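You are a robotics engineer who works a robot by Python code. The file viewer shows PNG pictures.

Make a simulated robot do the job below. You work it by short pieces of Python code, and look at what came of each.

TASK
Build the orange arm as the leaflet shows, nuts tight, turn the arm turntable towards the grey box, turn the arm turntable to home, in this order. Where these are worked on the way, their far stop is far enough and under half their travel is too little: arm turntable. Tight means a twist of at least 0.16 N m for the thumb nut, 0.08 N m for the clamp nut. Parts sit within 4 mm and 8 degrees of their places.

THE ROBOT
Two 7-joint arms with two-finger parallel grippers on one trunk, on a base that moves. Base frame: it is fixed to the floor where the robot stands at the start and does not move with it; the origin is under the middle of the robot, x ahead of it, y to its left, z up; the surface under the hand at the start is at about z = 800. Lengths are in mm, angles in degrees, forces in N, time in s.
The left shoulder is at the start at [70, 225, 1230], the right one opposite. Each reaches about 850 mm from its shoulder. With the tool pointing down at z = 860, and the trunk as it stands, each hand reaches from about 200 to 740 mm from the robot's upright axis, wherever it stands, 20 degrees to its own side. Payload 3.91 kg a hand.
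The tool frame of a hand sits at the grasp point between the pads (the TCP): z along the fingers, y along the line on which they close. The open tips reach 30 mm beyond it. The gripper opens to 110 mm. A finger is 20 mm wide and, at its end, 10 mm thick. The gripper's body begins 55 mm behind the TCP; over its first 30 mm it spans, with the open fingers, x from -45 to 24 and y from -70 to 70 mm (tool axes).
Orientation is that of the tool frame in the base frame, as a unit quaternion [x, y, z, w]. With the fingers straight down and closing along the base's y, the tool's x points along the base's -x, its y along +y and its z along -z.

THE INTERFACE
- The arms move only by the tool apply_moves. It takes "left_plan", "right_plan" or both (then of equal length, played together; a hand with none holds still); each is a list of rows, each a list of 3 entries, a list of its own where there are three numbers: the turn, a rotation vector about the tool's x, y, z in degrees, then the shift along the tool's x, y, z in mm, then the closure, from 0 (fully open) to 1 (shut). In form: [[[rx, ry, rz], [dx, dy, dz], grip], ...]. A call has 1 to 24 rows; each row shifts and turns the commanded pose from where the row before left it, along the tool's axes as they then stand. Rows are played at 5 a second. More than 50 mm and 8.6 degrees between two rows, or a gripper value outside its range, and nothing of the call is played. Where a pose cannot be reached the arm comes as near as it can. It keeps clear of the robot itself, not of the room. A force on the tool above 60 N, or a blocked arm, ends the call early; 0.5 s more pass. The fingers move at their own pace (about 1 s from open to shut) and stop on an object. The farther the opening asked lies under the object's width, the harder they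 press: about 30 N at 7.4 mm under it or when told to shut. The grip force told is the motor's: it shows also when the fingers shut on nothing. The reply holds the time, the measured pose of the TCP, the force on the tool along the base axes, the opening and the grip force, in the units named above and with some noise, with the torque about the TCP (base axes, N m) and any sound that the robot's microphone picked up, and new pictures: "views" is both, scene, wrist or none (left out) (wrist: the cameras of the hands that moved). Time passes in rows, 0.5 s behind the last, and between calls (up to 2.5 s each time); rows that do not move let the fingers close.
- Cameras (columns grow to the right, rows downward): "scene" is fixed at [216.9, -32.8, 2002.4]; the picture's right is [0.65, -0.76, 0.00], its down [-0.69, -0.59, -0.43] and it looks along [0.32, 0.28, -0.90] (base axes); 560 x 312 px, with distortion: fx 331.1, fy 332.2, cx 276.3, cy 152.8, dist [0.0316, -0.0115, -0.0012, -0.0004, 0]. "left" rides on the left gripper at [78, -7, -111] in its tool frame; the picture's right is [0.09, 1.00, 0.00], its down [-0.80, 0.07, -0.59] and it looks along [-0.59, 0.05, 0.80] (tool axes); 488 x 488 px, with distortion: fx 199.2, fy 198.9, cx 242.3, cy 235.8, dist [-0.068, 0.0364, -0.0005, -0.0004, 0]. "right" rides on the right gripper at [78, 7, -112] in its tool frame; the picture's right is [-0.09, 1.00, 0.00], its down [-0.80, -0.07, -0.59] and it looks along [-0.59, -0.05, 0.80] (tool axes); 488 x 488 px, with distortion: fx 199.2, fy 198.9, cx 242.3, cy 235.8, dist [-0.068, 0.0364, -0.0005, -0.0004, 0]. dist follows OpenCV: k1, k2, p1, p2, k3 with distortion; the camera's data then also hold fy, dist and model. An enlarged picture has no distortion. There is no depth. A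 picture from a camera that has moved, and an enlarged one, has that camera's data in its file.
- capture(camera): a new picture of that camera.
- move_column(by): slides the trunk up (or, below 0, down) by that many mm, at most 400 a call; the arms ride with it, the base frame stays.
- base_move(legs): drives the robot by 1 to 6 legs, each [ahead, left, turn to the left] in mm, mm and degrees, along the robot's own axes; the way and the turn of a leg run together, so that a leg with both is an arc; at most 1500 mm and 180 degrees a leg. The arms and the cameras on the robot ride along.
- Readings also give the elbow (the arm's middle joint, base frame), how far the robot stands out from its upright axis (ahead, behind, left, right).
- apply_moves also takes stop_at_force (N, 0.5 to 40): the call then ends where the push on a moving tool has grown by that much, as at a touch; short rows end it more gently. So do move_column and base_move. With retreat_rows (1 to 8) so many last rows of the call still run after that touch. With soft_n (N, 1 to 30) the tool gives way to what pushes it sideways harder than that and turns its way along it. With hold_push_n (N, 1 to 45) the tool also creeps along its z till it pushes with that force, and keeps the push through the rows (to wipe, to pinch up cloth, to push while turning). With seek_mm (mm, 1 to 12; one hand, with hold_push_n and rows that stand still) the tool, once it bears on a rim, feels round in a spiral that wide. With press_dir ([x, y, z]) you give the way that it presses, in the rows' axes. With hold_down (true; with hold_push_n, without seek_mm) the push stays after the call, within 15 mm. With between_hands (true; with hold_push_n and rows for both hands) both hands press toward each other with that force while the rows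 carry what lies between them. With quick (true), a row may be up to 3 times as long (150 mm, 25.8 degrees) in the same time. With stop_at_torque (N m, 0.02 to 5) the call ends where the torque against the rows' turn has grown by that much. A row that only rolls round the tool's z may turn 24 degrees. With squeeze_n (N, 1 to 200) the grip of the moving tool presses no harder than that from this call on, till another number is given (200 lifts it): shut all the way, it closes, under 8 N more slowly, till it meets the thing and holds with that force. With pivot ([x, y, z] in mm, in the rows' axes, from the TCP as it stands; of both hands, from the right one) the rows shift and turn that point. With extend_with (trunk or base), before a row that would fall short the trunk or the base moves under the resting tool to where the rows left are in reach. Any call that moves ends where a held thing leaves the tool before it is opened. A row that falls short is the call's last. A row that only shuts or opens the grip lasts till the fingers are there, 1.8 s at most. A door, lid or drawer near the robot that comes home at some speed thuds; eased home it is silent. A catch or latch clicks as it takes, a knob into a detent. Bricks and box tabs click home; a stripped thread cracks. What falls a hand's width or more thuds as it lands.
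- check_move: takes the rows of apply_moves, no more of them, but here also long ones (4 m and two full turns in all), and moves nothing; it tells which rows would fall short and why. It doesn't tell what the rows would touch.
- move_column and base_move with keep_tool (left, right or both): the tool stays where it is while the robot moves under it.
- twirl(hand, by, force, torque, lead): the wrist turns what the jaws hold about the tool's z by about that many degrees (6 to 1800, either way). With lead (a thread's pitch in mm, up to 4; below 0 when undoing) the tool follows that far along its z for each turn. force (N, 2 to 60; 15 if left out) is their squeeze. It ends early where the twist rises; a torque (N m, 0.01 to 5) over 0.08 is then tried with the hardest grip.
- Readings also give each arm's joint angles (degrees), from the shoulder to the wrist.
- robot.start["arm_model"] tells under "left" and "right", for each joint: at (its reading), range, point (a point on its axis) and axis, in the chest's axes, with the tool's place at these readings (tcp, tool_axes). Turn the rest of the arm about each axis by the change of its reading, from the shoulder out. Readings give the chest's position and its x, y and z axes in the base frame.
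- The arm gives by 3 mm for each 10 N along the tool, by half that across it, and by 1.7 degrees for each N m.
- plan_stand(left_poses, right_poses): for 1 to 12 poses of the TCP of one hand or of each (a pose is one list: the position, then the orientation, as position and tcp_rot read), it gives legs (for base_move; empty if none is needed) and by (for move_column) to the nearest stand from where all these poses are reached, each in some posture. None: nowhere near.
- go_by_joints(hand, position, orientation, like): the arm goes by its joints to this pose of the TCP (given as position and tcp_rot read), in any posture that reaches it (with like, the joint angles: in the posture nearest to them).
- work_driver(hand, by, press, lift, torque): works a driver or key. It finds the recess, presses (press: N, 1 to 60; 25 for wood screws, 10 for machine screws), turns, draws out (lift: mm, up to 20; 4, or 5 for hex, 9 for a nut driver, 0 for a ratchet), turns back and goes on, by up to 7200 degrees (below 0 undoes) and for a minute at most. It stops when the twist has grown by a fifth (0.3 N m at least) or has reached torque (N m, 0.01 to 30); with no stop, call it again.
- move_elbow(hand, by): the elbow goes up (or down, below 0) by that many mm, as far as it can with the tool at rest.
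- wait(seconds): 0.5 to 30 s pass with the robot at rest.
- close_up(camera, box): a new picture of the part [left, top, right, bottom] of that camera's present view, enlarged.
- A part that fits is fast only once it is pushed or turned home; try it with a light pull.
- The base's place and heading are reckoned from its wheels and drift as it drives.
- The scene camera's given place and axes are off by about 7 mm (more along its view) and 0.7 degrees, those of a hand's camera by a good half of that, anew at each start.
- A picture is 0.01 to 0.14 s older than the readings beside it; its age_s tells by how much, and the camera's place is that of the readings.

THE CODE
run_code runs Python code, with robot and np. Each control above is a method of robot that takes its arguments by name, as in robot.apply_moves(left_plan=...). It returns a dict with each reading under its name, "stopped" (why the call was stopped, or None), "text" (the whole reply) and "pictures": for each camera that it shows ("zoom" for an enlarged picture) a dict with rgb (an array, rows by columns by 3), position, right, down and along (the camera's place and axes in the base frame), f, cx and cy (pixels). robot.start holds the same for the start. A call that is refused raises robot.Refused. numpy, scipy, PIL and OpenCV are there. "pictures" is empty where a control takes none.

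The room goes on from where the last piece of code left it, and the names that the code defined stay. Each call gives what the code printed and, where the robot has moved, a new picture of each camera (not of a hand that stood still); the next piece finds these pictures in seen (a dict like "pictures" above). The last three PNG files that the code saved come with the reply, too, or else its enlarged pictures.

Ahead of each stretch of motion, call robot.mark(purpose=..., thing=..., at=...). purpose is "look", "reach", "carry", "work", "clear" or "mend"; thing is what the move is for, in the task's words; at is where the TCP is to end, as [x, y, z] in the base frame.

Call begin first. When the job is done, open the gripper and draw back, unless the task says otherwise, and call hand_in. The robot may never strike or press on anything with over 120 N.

Request:
begin()

```text
The code runs in /workdir/runs/start0.
time_s: 0.0
left_position: [334.5, 436.9, 1203.5]
left_tcp_rot: [0.0, 1.0, -0.001, -0.001]
left_contact_force: [-0.5, 0.3, -0.9]
left_moment: [-0.01, -0.05, -0.02]
left_width: 110.2
left_gripper_force: 0.0
left_joint angles: [14.5, 138.1, -3.4, 111.7, -83.9, 48.3, 106.5]
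left_elbow: [32.1, 427.3, 1452.8]
right_position: [442.9, 40.5, 1182.1]
right_tcp_rot: [0.0, 1.0, -0.001, 0.0]
right_contact_force: [0.6, 0.6, -0.4]
right_moment: [0.0, 0.02, -0.03]
right_width: 110.1
right_gripper_force: 0.1
right_joint angles: [152.5, -2.1, -127.4, 92.2, -45.6, 60.8, -172.0]
right_elbow: [216.1, -198.8, 1490.0]
trunk travel left (down, up): [-725.0, 215.0]
robot x, y, heading: [-2.6, 4.2, 0.2]
stands out: [487.0, 265.0, 507.0, 287.0]
chest position: [2.8, 2.8, 1229.1]
chest axes: [[1.0, 0.0, -0.0029], [0.0, 1.0, -0.002], [0.0029, 0.002, 1.0]]
at 0 s; pictures: scene, right, left
```

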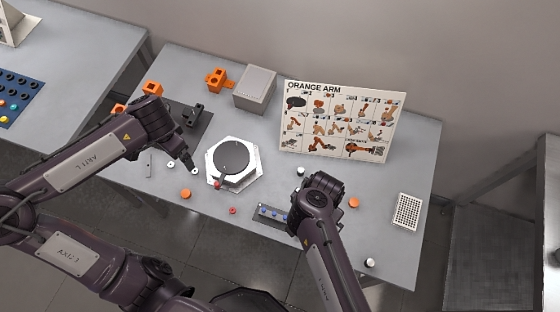

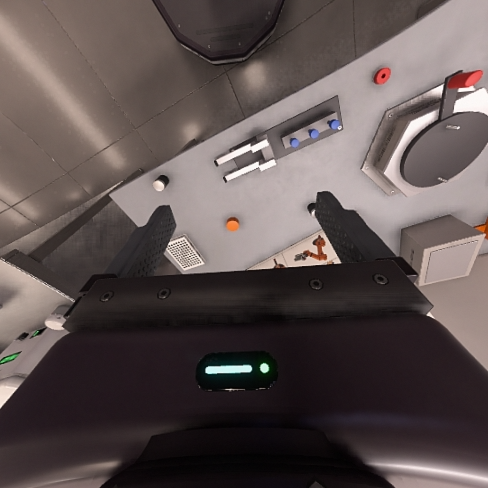

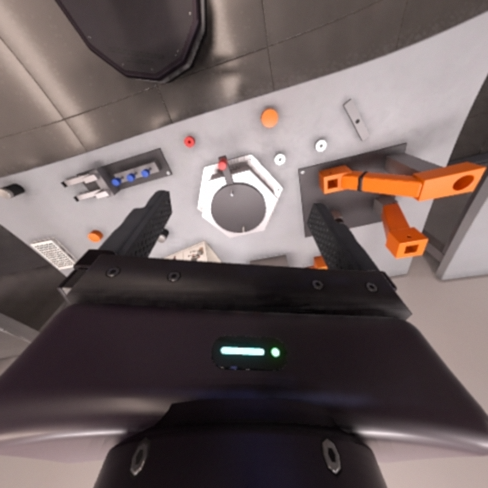

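```python
from PIL import Image
import cv2
print(robot.start.keys())
print(robot.start['arm_model'])
def save(p,name,scale=1):
    im=Image.fromarray(np.asarray(p['rgb']).astype(np.uint8))
    if scale!=1: im=im.resize((int(im.width*scale),int(im.height*scale)),Image.LANCZOS)
    im.save(name)
r=robot.close_up(camera='scene',box=[272,70,412,170])
p=r['pictures']['zoom']; print(p['rgb'].shape, {k:v for k,v in p.items() if k!='rgb'})
print(r['text'])
save(p,'leaf.png')
```

```text
dict_keys(['stopped', 'text', 'time_s', 'left_position', 'left_tcp_rot', 'left_contact_force', 'left_moment', 'left_width', 'left_gripper_force', 'left_joint angles', 'left_elbow', 'right_position', 'right_tcp_rot', 'right_contact_force', 'right_moment', 'right_width', 'right_gripper_force', 'right_joint angles', 'right_elbow', 'trunk travel left (down, up)', 'robot x, y, heading', 'stands out', 'chest position', 'chest axes', 'pictures', 'arm_model'])
{'left': {'at': [14.54, 138.11, -3.41, 111.75, -83.86, 48.33, 106.51], 'range': [[-66.0, 170.0], [-23.0, 147.0], [-147.0, 147.0], [2.0, 144.0], [-84.0, 84.0], [-115.0, 115.0], [-172.0, 172.0]], 'point': [[66.5, 152.6, 0.7], [66.5, 222.6, 0.8], [49.5, 282.5, 65.7], [29.3, 423.3, 221.5], [311.2, 377.3, 217.3], [327.4, 431.2, 167.7], [327.6, 431.3, 112.7]], 'axis': [[0.0, -1.0, -0.002], [0.9672, -0.0005, 0.2539], [0.189, -0.6662, -0.7214], [0.1116, 0.7445, -0.6583], [-0.1859, -0.6351, -0.7497], [-0.9587, 0.2845, -0.0033], [-0.0043, -0.003, 1.0]], 'slides': [False, False, False, False, False, False, False], 'tcp': [328.2, 431.7, -22.3], 'tool_axes': [[-1.0, 0.0004, -0.0043], [0.0004, 1.0, 0.003], [0.0043, 0.003, -1.0]]}, 'right': {'at': [152.54, -2.07, -127.38, 92.2, -45.56, 60.84, -172.04], 'range': [[-66.0, 170.0], [-23.0, 147.0], [-147.0, 147.0], [2.0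, 144.0], [-84.0, 84.0], [-115.0, 115.0], [-172.0, 172.0]], 'point': [[66.5, -157.4, 0.1], [66.5, -227.4, -0.1], [107.7, -224.3, 79.9], [214.5, -201.2, 260.3], [368.9, 26.0, 182.0], [434.0, 35.2, 145.8], [434.2, 35.4, 90.8]], 'axis': [[0.0, -1.0, -0.002], [0.8886, 0.0009, -0.4586], [0.4583, 0.0344, 0.8881], [-0.7162, 0.606, 0.3461], [0.4782, 0.065, 0.8758], [-0.1386, 0.9904, 0.0022], [0.0049, 0.0029, -1.0]], 'slides': [False, False, False, False, False, False, False], 'tcp': [434.9, 35.8, -44.2], 'tool_axes': [[-1.0, -0.0001, -0.0049], [-0.0002, 1.0, 0.0029], [0.0049, 0.0029, -1.0]]}}
(312, 560, 3) {'position': array([ 216.9,  -32.8, 2002.4]), 'right': array([ 0.6479, -0.7618,  0.    ]), 'down': array([-0.6892, -0.5862, -0.4259]), 'along': array([ 0.3244,  0.2759, -0.9048]), 'f': 1037.7, 'cx': 74.9, 'cy': 257.9, 'age_s': 0.106}
3.13 times; it has an f, cx and cy of its own
at 0 s; pictures: leaf.png
```

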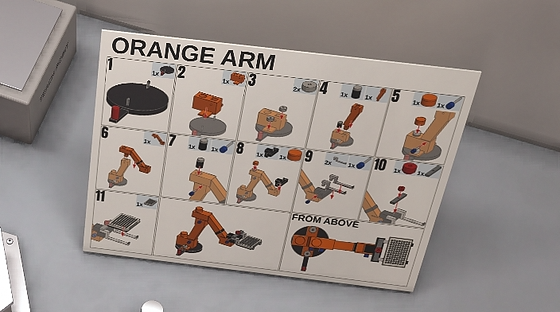

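```python
def zoom(cam,box):
    return robot.close_up(camera=cam,box=[float(b) for b in box])['pictures']['zoom']
def grid(ps,name,cols=2,scale=1):
    ims=[np.asarray(p['rgb'] if isinstance(p,dict) else p).astype(np.uint8) for p in ps]
    h=max(i.shape[0] for i in ims); w=max(i.shape[1] for i in ims)
    rows=(len(ims)+cols-1)//cols
    G=np.zeros((rows*h,cols*w,3),np.uint8)
    for k,i in enumerate(ims):
        G[(k//cols)*h:(k//cols)*h+i.shape[0],(k%cols)*w:(k%cols)*w+i.shape[1]]=i
    im=Image.fromarray(G)
    if scale!=1: im=im.resize((int(im.width*scale),int(im.height*scale)),Image.LANCZOS)
    im.save(name)
a=zoom('scene',[282,86,346,122]); print(a['rgb'].shape,a['f'])
b=zoom('scene',[338,90,402,126])
c=zoom('scene',[278,108,342,144])
d=zoom('scene',[334,112,398,148])
e=zoom('scene',[276,128,340,164])
f=zoom('scene',[330,130,394,166])
grid([a,b],'l1.png',1,2);grid([c,d],'l2.png',1,2);grid([e,f],'l3.png',1,2)
```

```text
(312, 560, 3) 2880.3
at 0 s; pictures: l1.png, l2.png, l3.png
```

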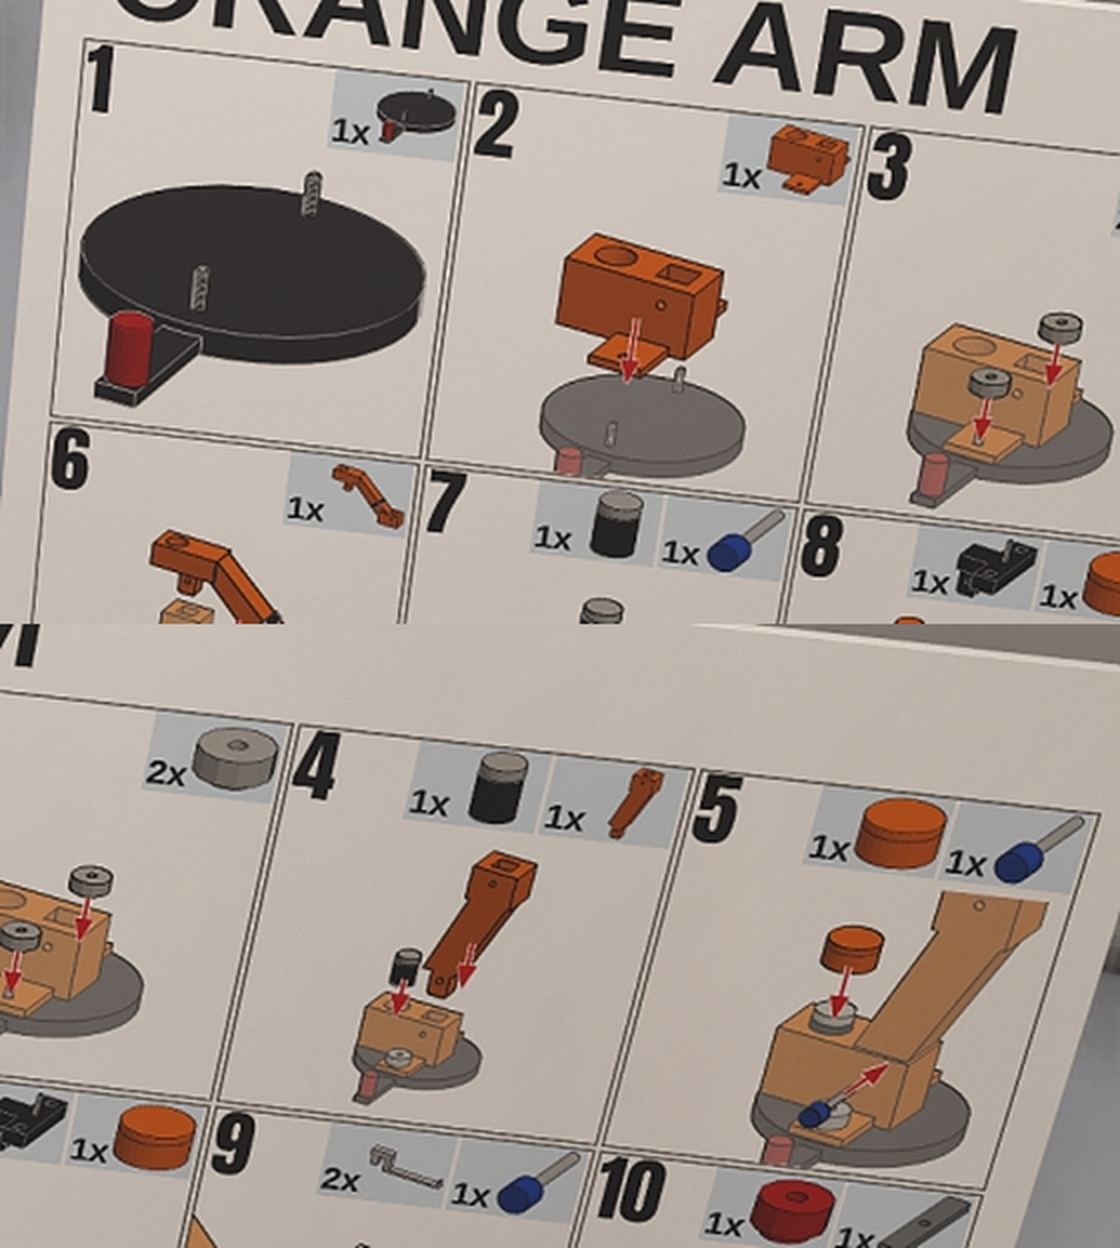

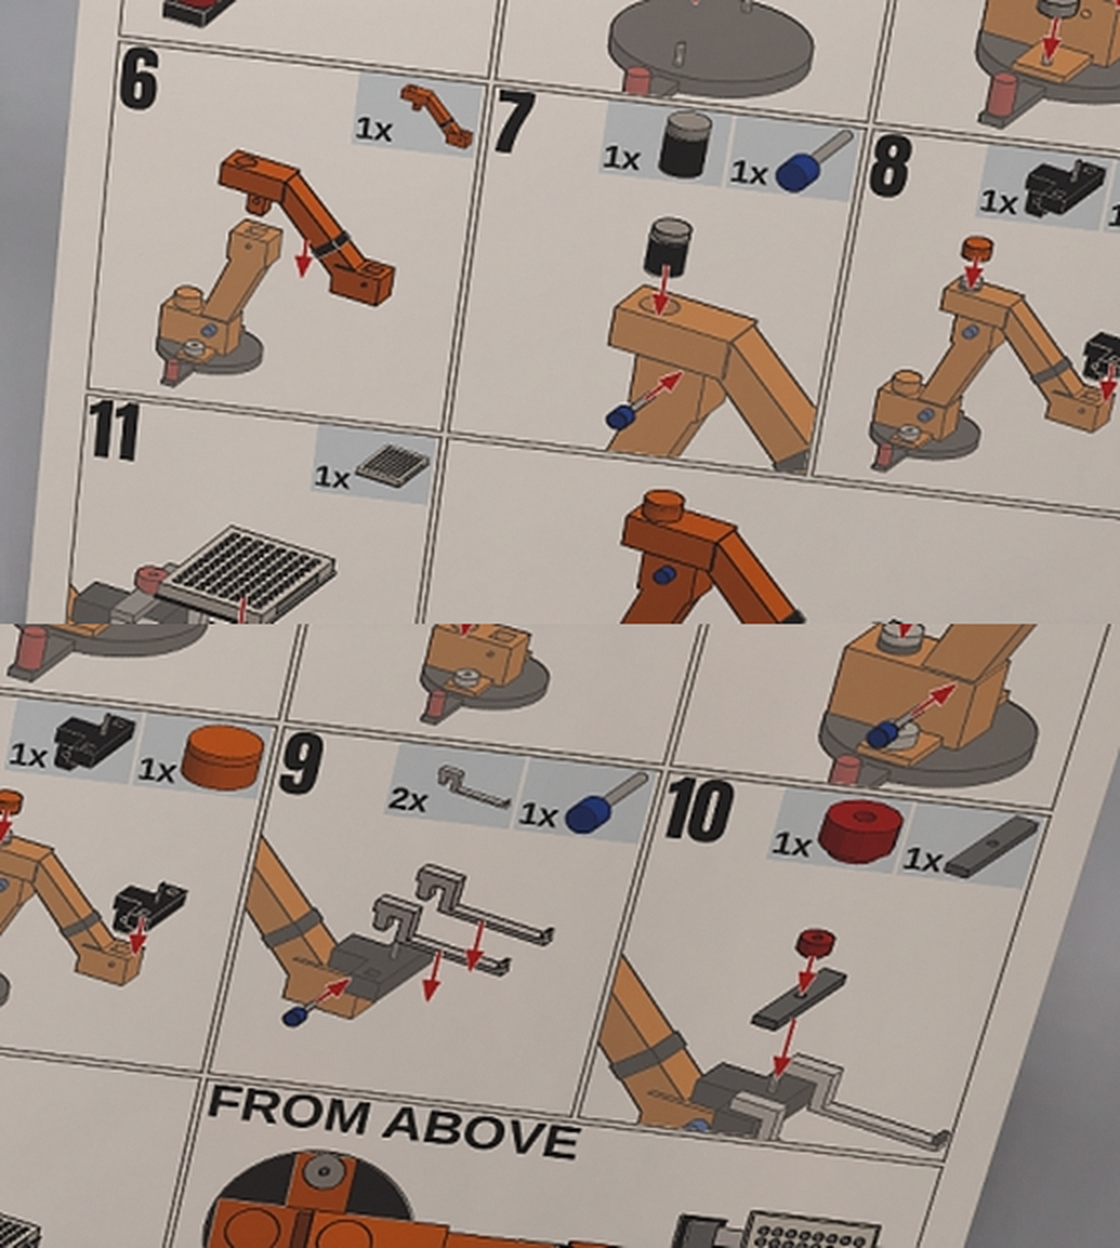

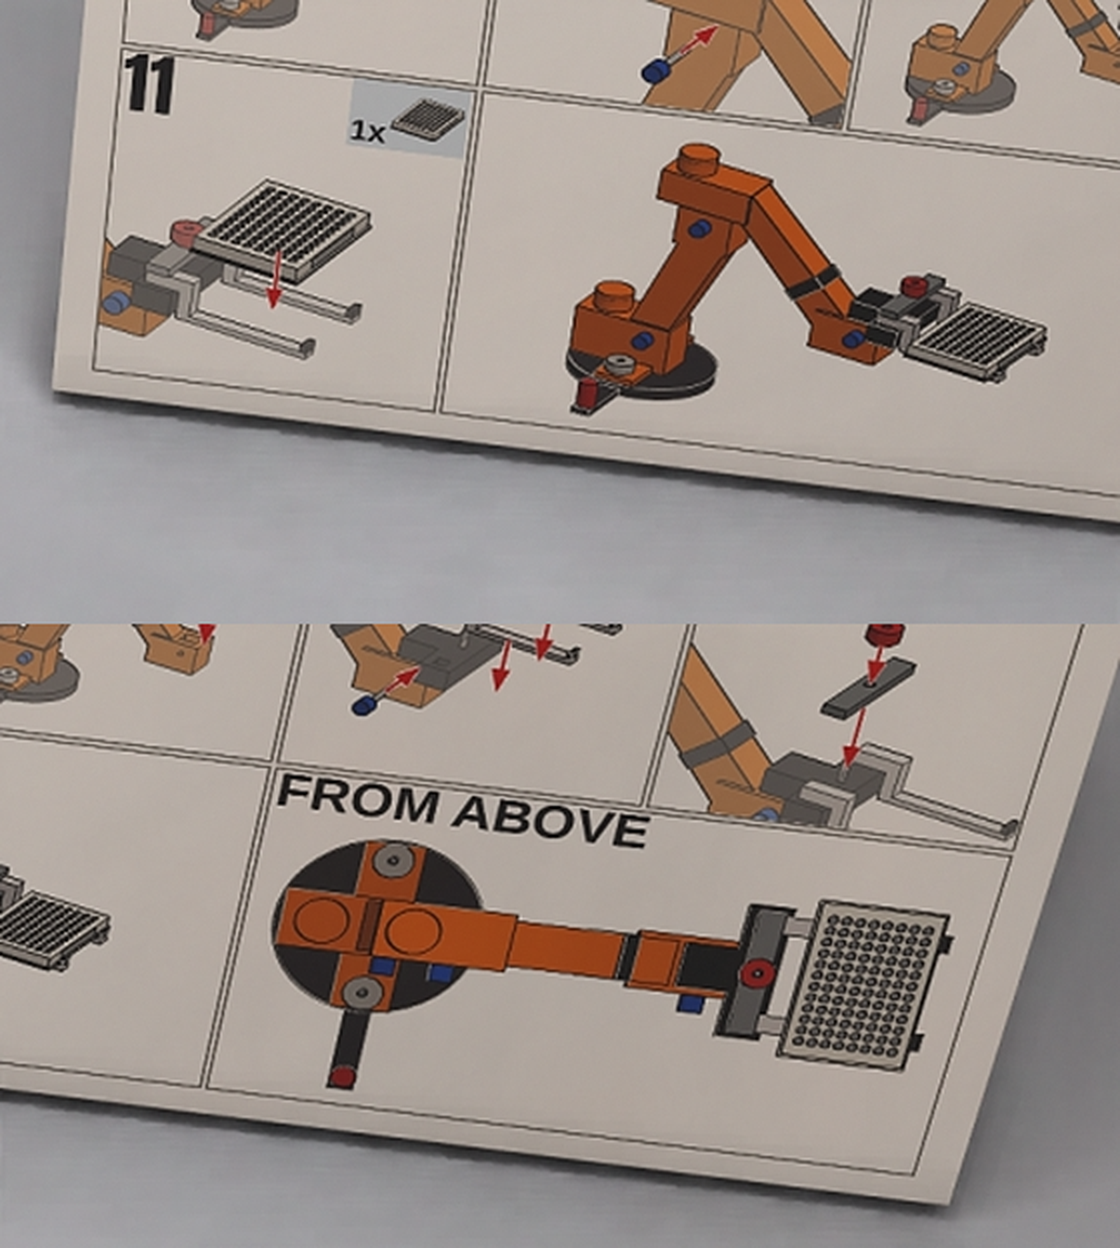

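```python
a=zoom('scene',[100,60,240,138])
b=zoom('scene',[130,125,270,203])
c=zoom('scene',[180,160,320,238])
d=zoom('scene',[290,160,450,280])
grid([a,b],'l1.png',1,2);grid([c,d],'l2.png',1,2)
save(robot.capture(camera='scene')['pictures']['scene'],'l3.png',2.5)
```

```text
at 0 s; pictures: l1.png, l2.png, l3.png
```

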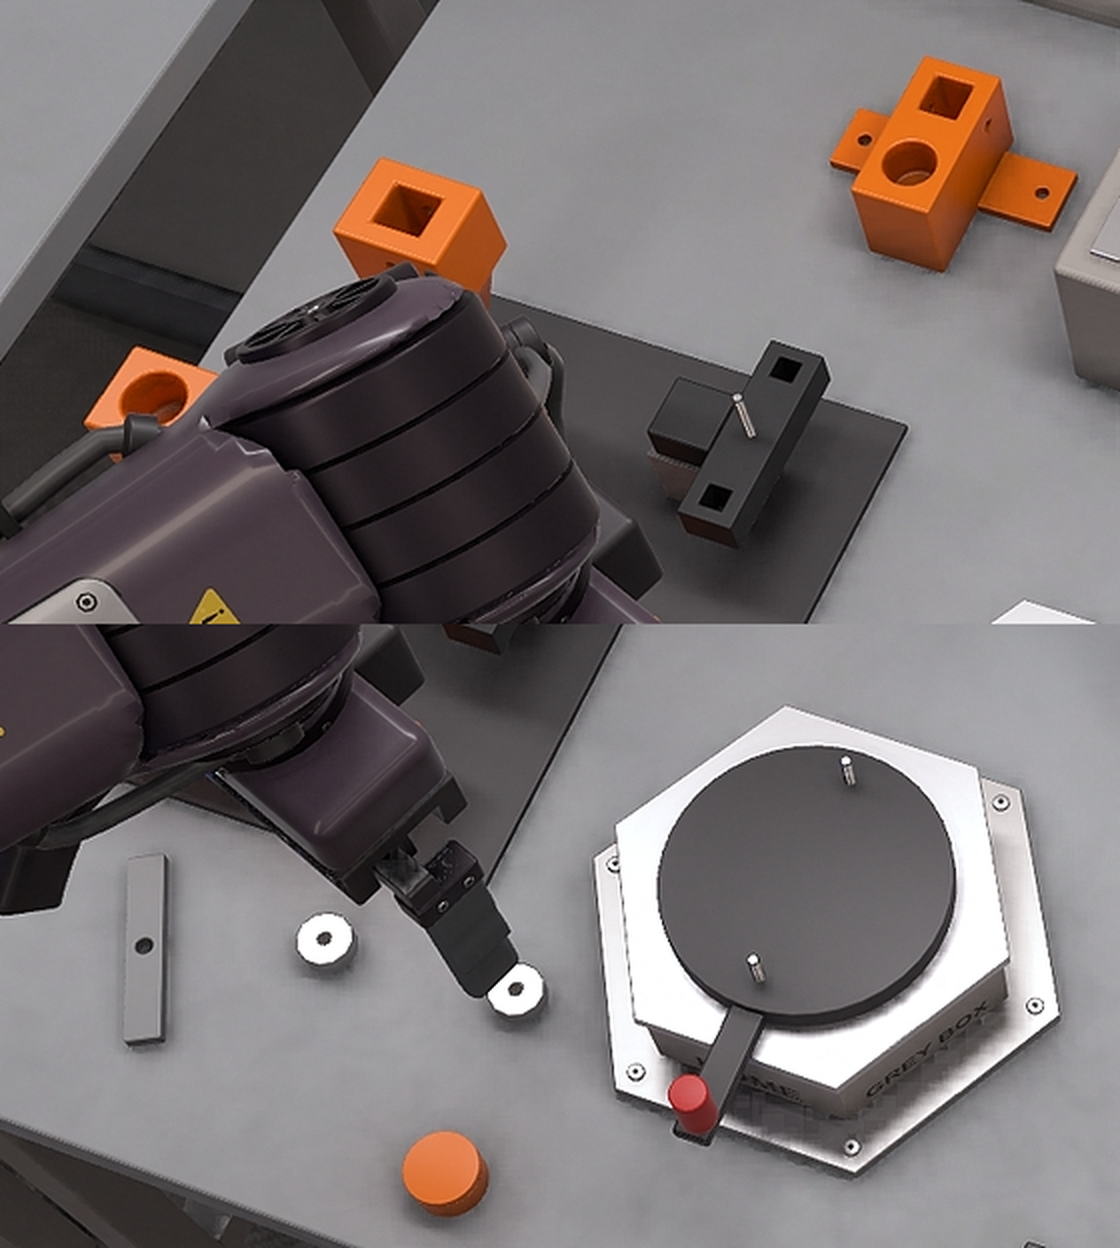

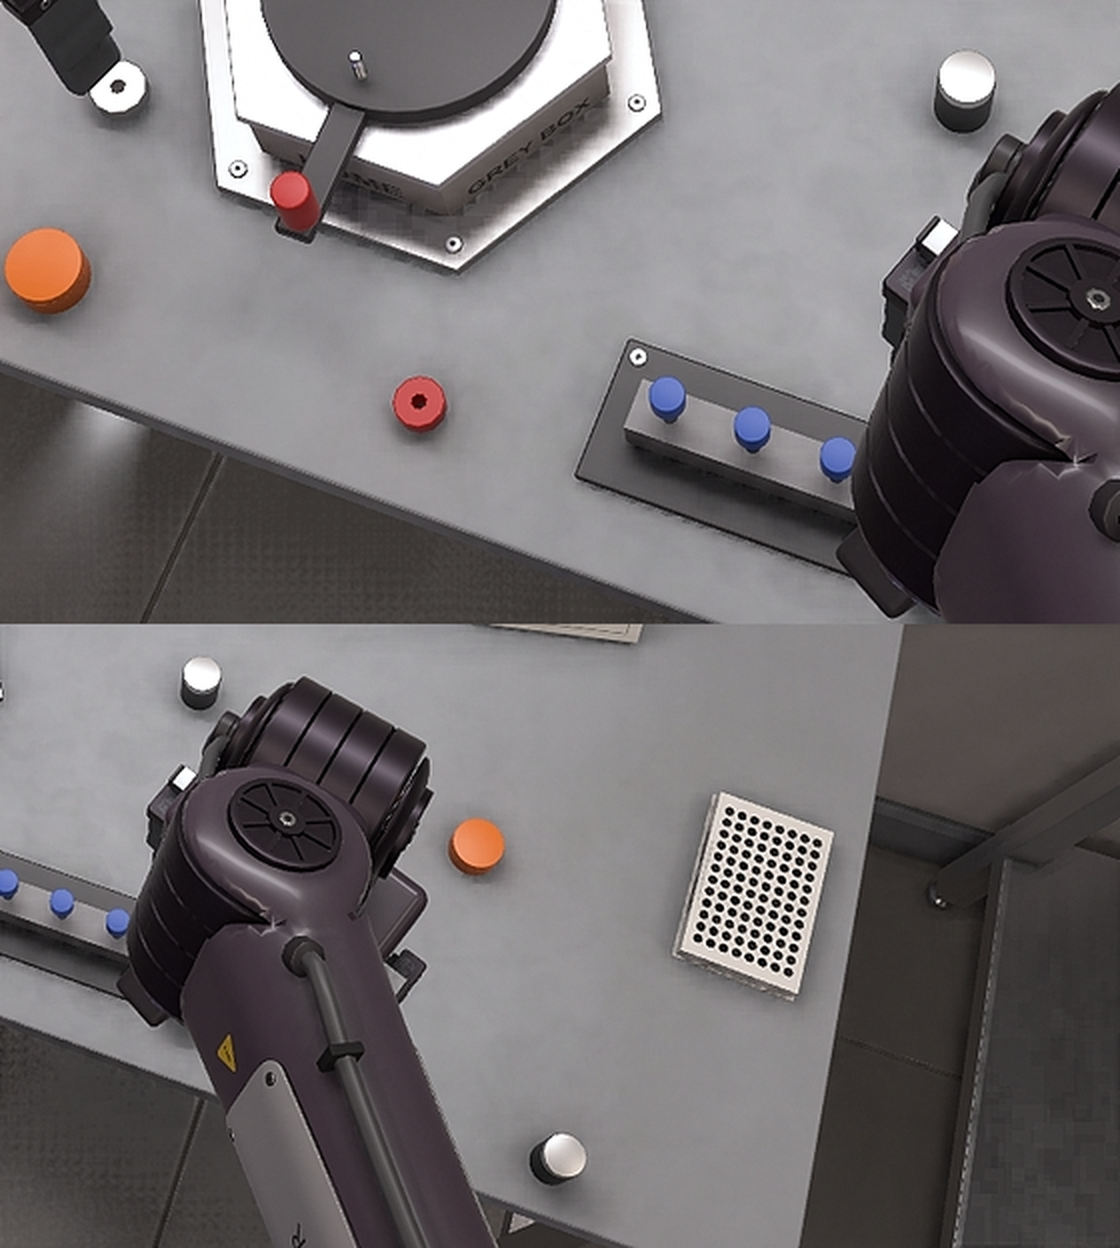

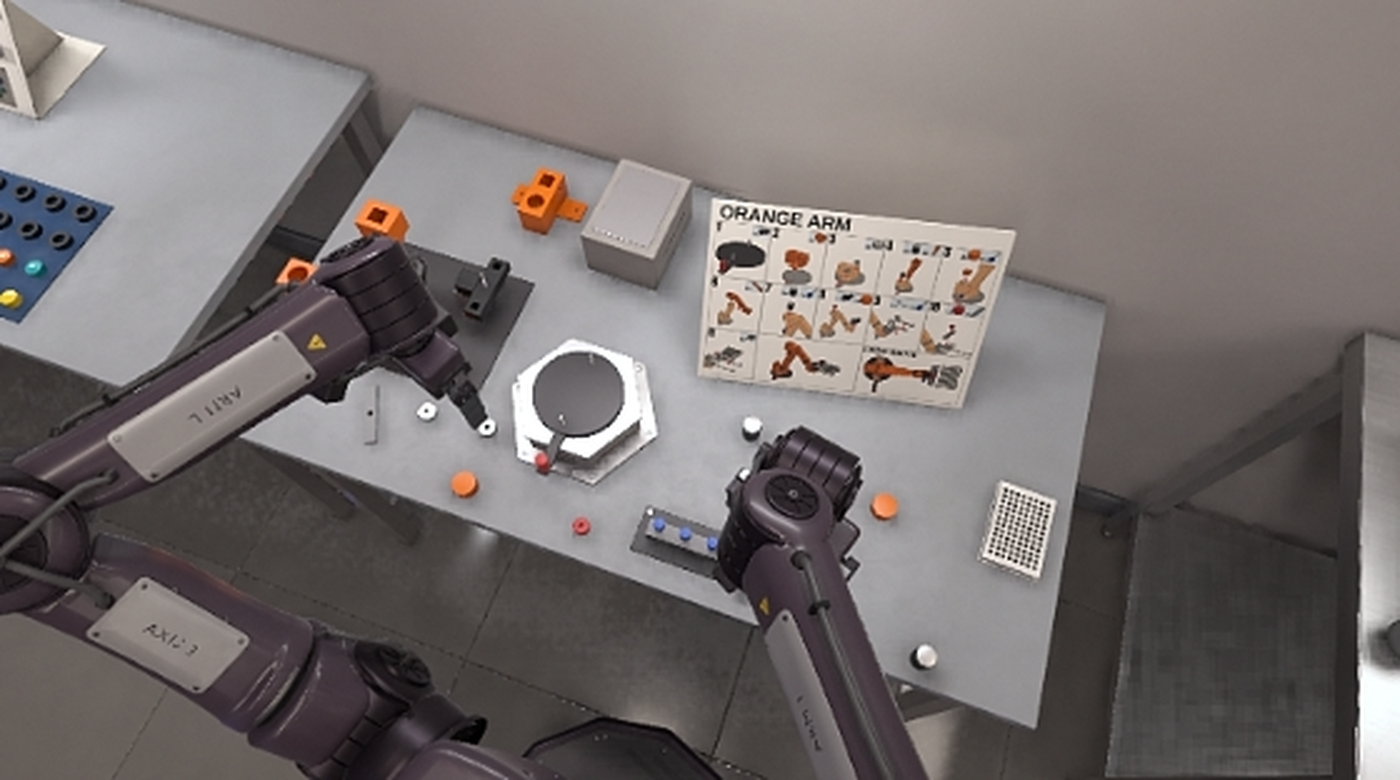

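```python
a=zoom('left',[290,90,488,288]); print(a['rgb'].shape)
b=zoom('left',[170,100,330,260])
c=zoom('left',[40,130,190,280])
d=zoom('right',[200,70,360,230])
e=zoom('right',[340,50,488,198])
f=zoom('right',[130,150,270,290])
grid([a,b],'l1.png',2,1.8);grid([c,d],'l2.png',2,1.8);grid([e,f],'l3.png',2,1.8)
```

```text
(488, 488, 3)
at 0 s; pictures: l1.png, l2.png, l3.png
```

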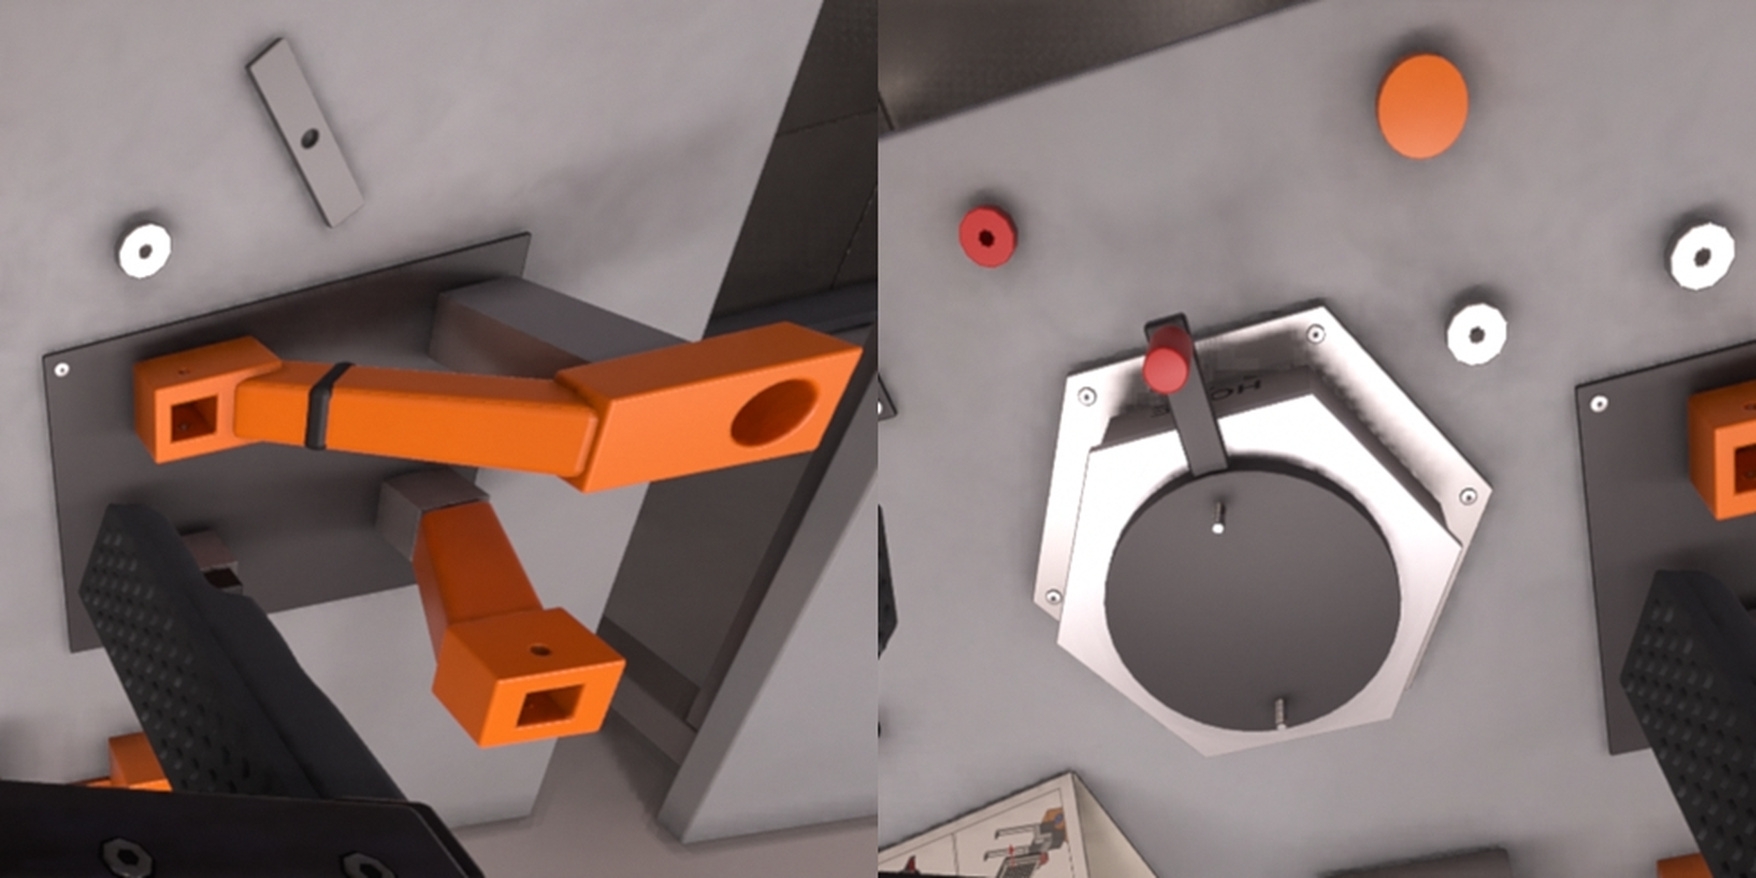

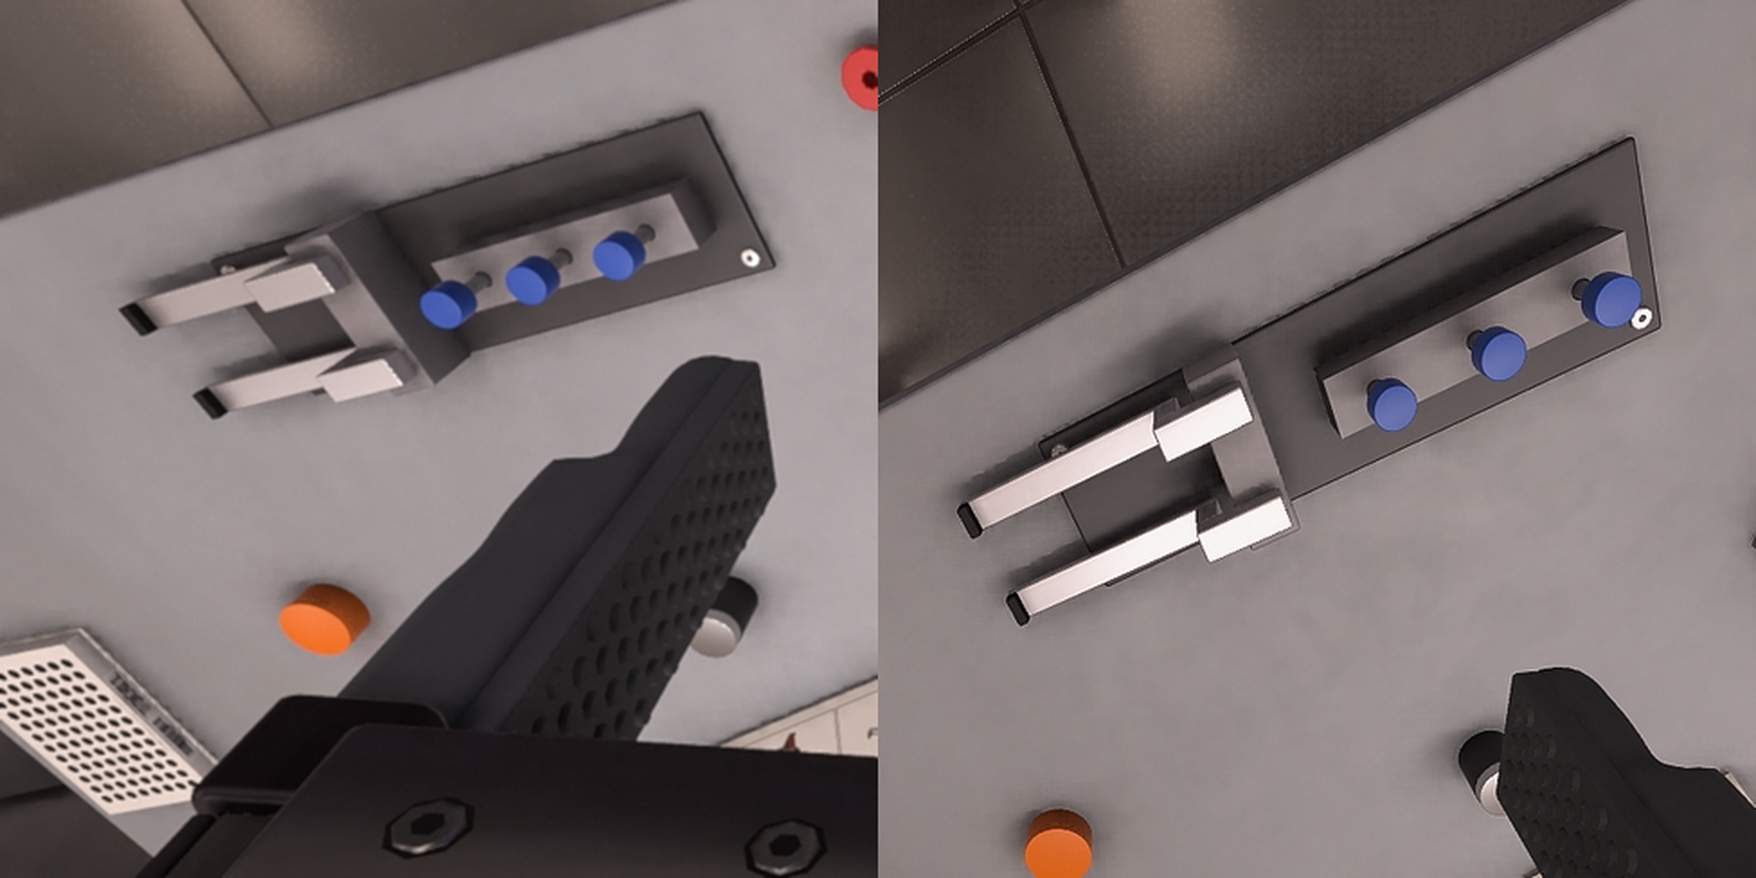

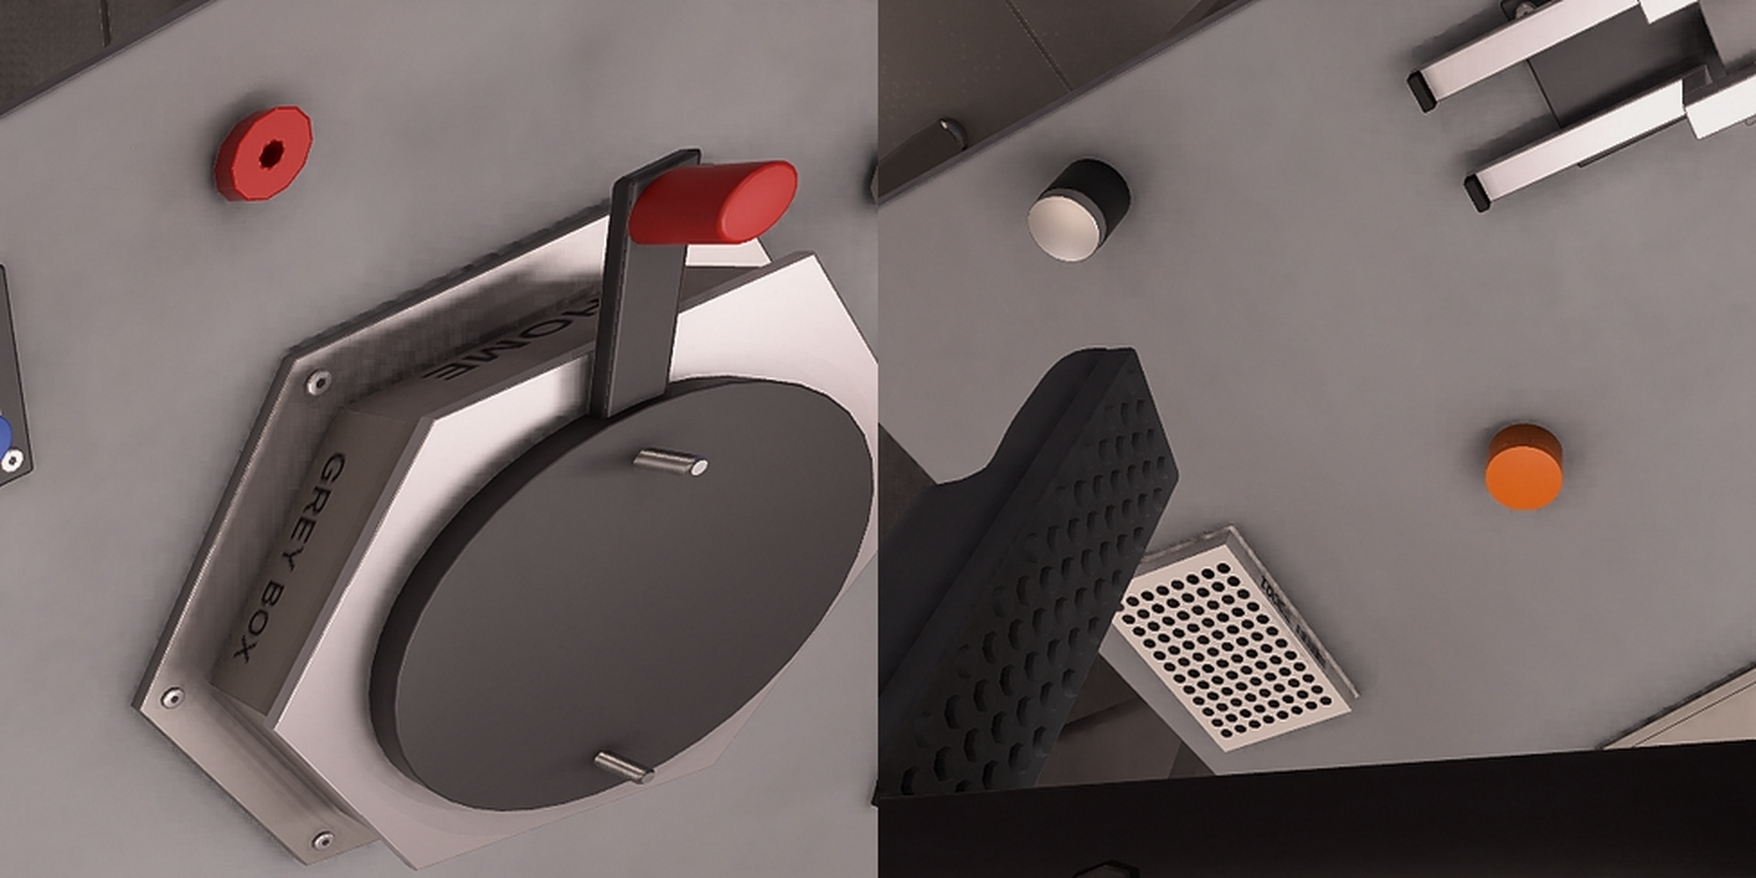

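```python
from scipy.spatial.transform import Rotation as Rot
from PIL import ImageDraw
P0={c:robot.capture(camera=c)['pictures'][c] for c in ['scene','left','right']}
for c in P0: print(c,{k:v for k,v in P0[c].items() if k!='rgb'})
def camR(p): return np.array([p['right'],p['down'],p['along']],float)
def proj(p,X):
    X=np.atleast_2d(np.array(X,float)); Y=(X-np.array(p['position']))@camR(p).T
    x=Y[:,0]/Y[:,2]; y=Y[:,1]/Y[:,2]
    if 'dist' in p and p['dist'] is not None:
        k1,k2,p1,p2,k3=p['dist']; r2=x*x+y*y; s=1+k1*r2+k2*r2*r2+k3*r2**3
        x,y=x*s+2*p1*x*y+p2*(r2+2*x*x), y*s+p1*(r2+2*y*y)+2*p2*x*y
    return np.stack([p['f']*x+p['cx'],p.get('fy',p['f'])*y+p['cy']],1)
def ray(p,uv):
    uv=np.array(uv,float)
    if 'dist' in p and p['dist'] is not None:
        K=np.array([[p['f'],0,p['cx']],[0,p.get('fy',p['f']),p['cy']],[0,0,1]])
        xy=cv2.undistortPointsIter(uv.reshape(1,1,2),K,np.array(p['dist'],float),None,None,(cv2.TERM_CRITERIA_COUNT|cv2.TERM_CRITERIA_EPS,100,1e-9)).ravel()
    else: xy=np.array([(uv[0]-p['cx'])/p['f'],(uv[1]-p['cy'])/p['f']])
    d=camR(p).T@np.array([xy[0],xy[1],1]); return np.array(p['position'],float),d/np.linalg.norm(d)
def onz(p,uv,z):
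    o,d=ray(p,uv); return o+d*(z-o[2])/d[2]
def tri(obs):
    A=np.zeros((3,3));b=np.zeros(3);rs=[ray(p,uv) for p,uv in obs]
    for o,d in rs:
        M=np.eye(3)-np.outer(d,d);A+=M;b+=M@o
    X=np.linalg.solve(A,b)
    return X,[round(float(np.linalg.norm(np.cross(X-o,d))),2) for o,d in rs]
def ortho(p,z,xr,yr,s=1.0,step=50):
    # up = +x, left = +y
    H=int((xr[1]-xr[0])*s);W=int((yr[1]-yr[0])*s)
    xs=xr[1]-np.arange(H)/s; ys=yr[1]-np.arange(W)/s
    XX,YY=np.meshgrid(xs,ys,indexing='ij')
    uv=proj(p,np.stack([XX.ravel(),YY.ravel(),np.full(XX.size,z)],1)).astype(np.float32)
    im=cv2.remap(np.asarray(p['rgb']).astype(np.uint8),uv[:,0].reshape(H,W),uv[:,1].reshape(H,W),cv2.INTER_CUBIC)
    im=Image.fromarray(im);d=ImageDraw.Draw(im,'RGBA')
    for x in range(int(np.ceil(xr[0]/step)*step),int(xr[1]),step):
        d.line([(0,(xr[1]-x)*s),(W,(xr[1]-x)*s)],fill=(0,255,255,70));d.text((2,(xr[1]-x)*s),str(x),fill=(255,255,0))
    for y in range(int(np.ceil(yr[0]/step)*step),int(yr[1]),step):
        d.line([((yr[1]-y)*s,0),((yr[1]-y)*s,H)],fill=(0,255,255,70));d.text(((yr[1]-y)*s+2,2),str(y),fill=(255,255,0))
    return np.array(im)
for c in P0: Image.fromarray(ortho(P0[c],800,(0,1200),(-450,1100),1.0,100)).save('o_%s.png'%c)
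```

```text
scene {'position': array([ 216.9,  -32.8, 2002.4]), 'right': array([ 0.6479, -0.7618,  0.    ]), 'down': array([-0.6892, -0.5862, -0.4259]), 'along': array([ 0.3244,  0.2759, -0.9048]), 'f': 331.1, 'cx': 276.3, 'cy': 152.8, 'fy': 332.2, 'dist': array([ 0.0316, -0.0115, -0.0012, -0.0004,  0.    ]), 'model': 'radial', 'age_s': 0.106}
left {'position': array([ 257.2,  429.4, 1314.2]), 'right': array([-8.630e-02,  9.963e-01,  1.000e-04]), 'down': array([0.8021, 0.0694, 0.5932]), 'along': array([ 0.5909,  0.0512, -0.8051]), 'f': 199.2, 'cx': 242.3, 'cy': 235.8, 'fy': 198.9, 'dist': array([-0.068 ,  0.0364, -0.0005, -0.0004,  0.    ]), 'model': 'radial', 'age_s': 0.048}
right {'position': array([ 362.7,   47.8, 1293.6]), 'right': array([ 8.750e-02,  9.961e-01, -3.000e-04]), 'down': array([ 0.8008, -0.0702,  0.5949]), 'along': array([ 0.5926, -0.0523, -0.8039]), 'f': 199.2, 'cx': 242.3, 'cy': 235.8, 'fy': 198.9, 'dist': array([-0.068 ,  0.0364, -0.0005, -0.0004,  0.    ]), 'model': 'radial', 'age_s': 0.04}
at 0 s; pictures: o_scene.png, o_left.png, o_right.png
```

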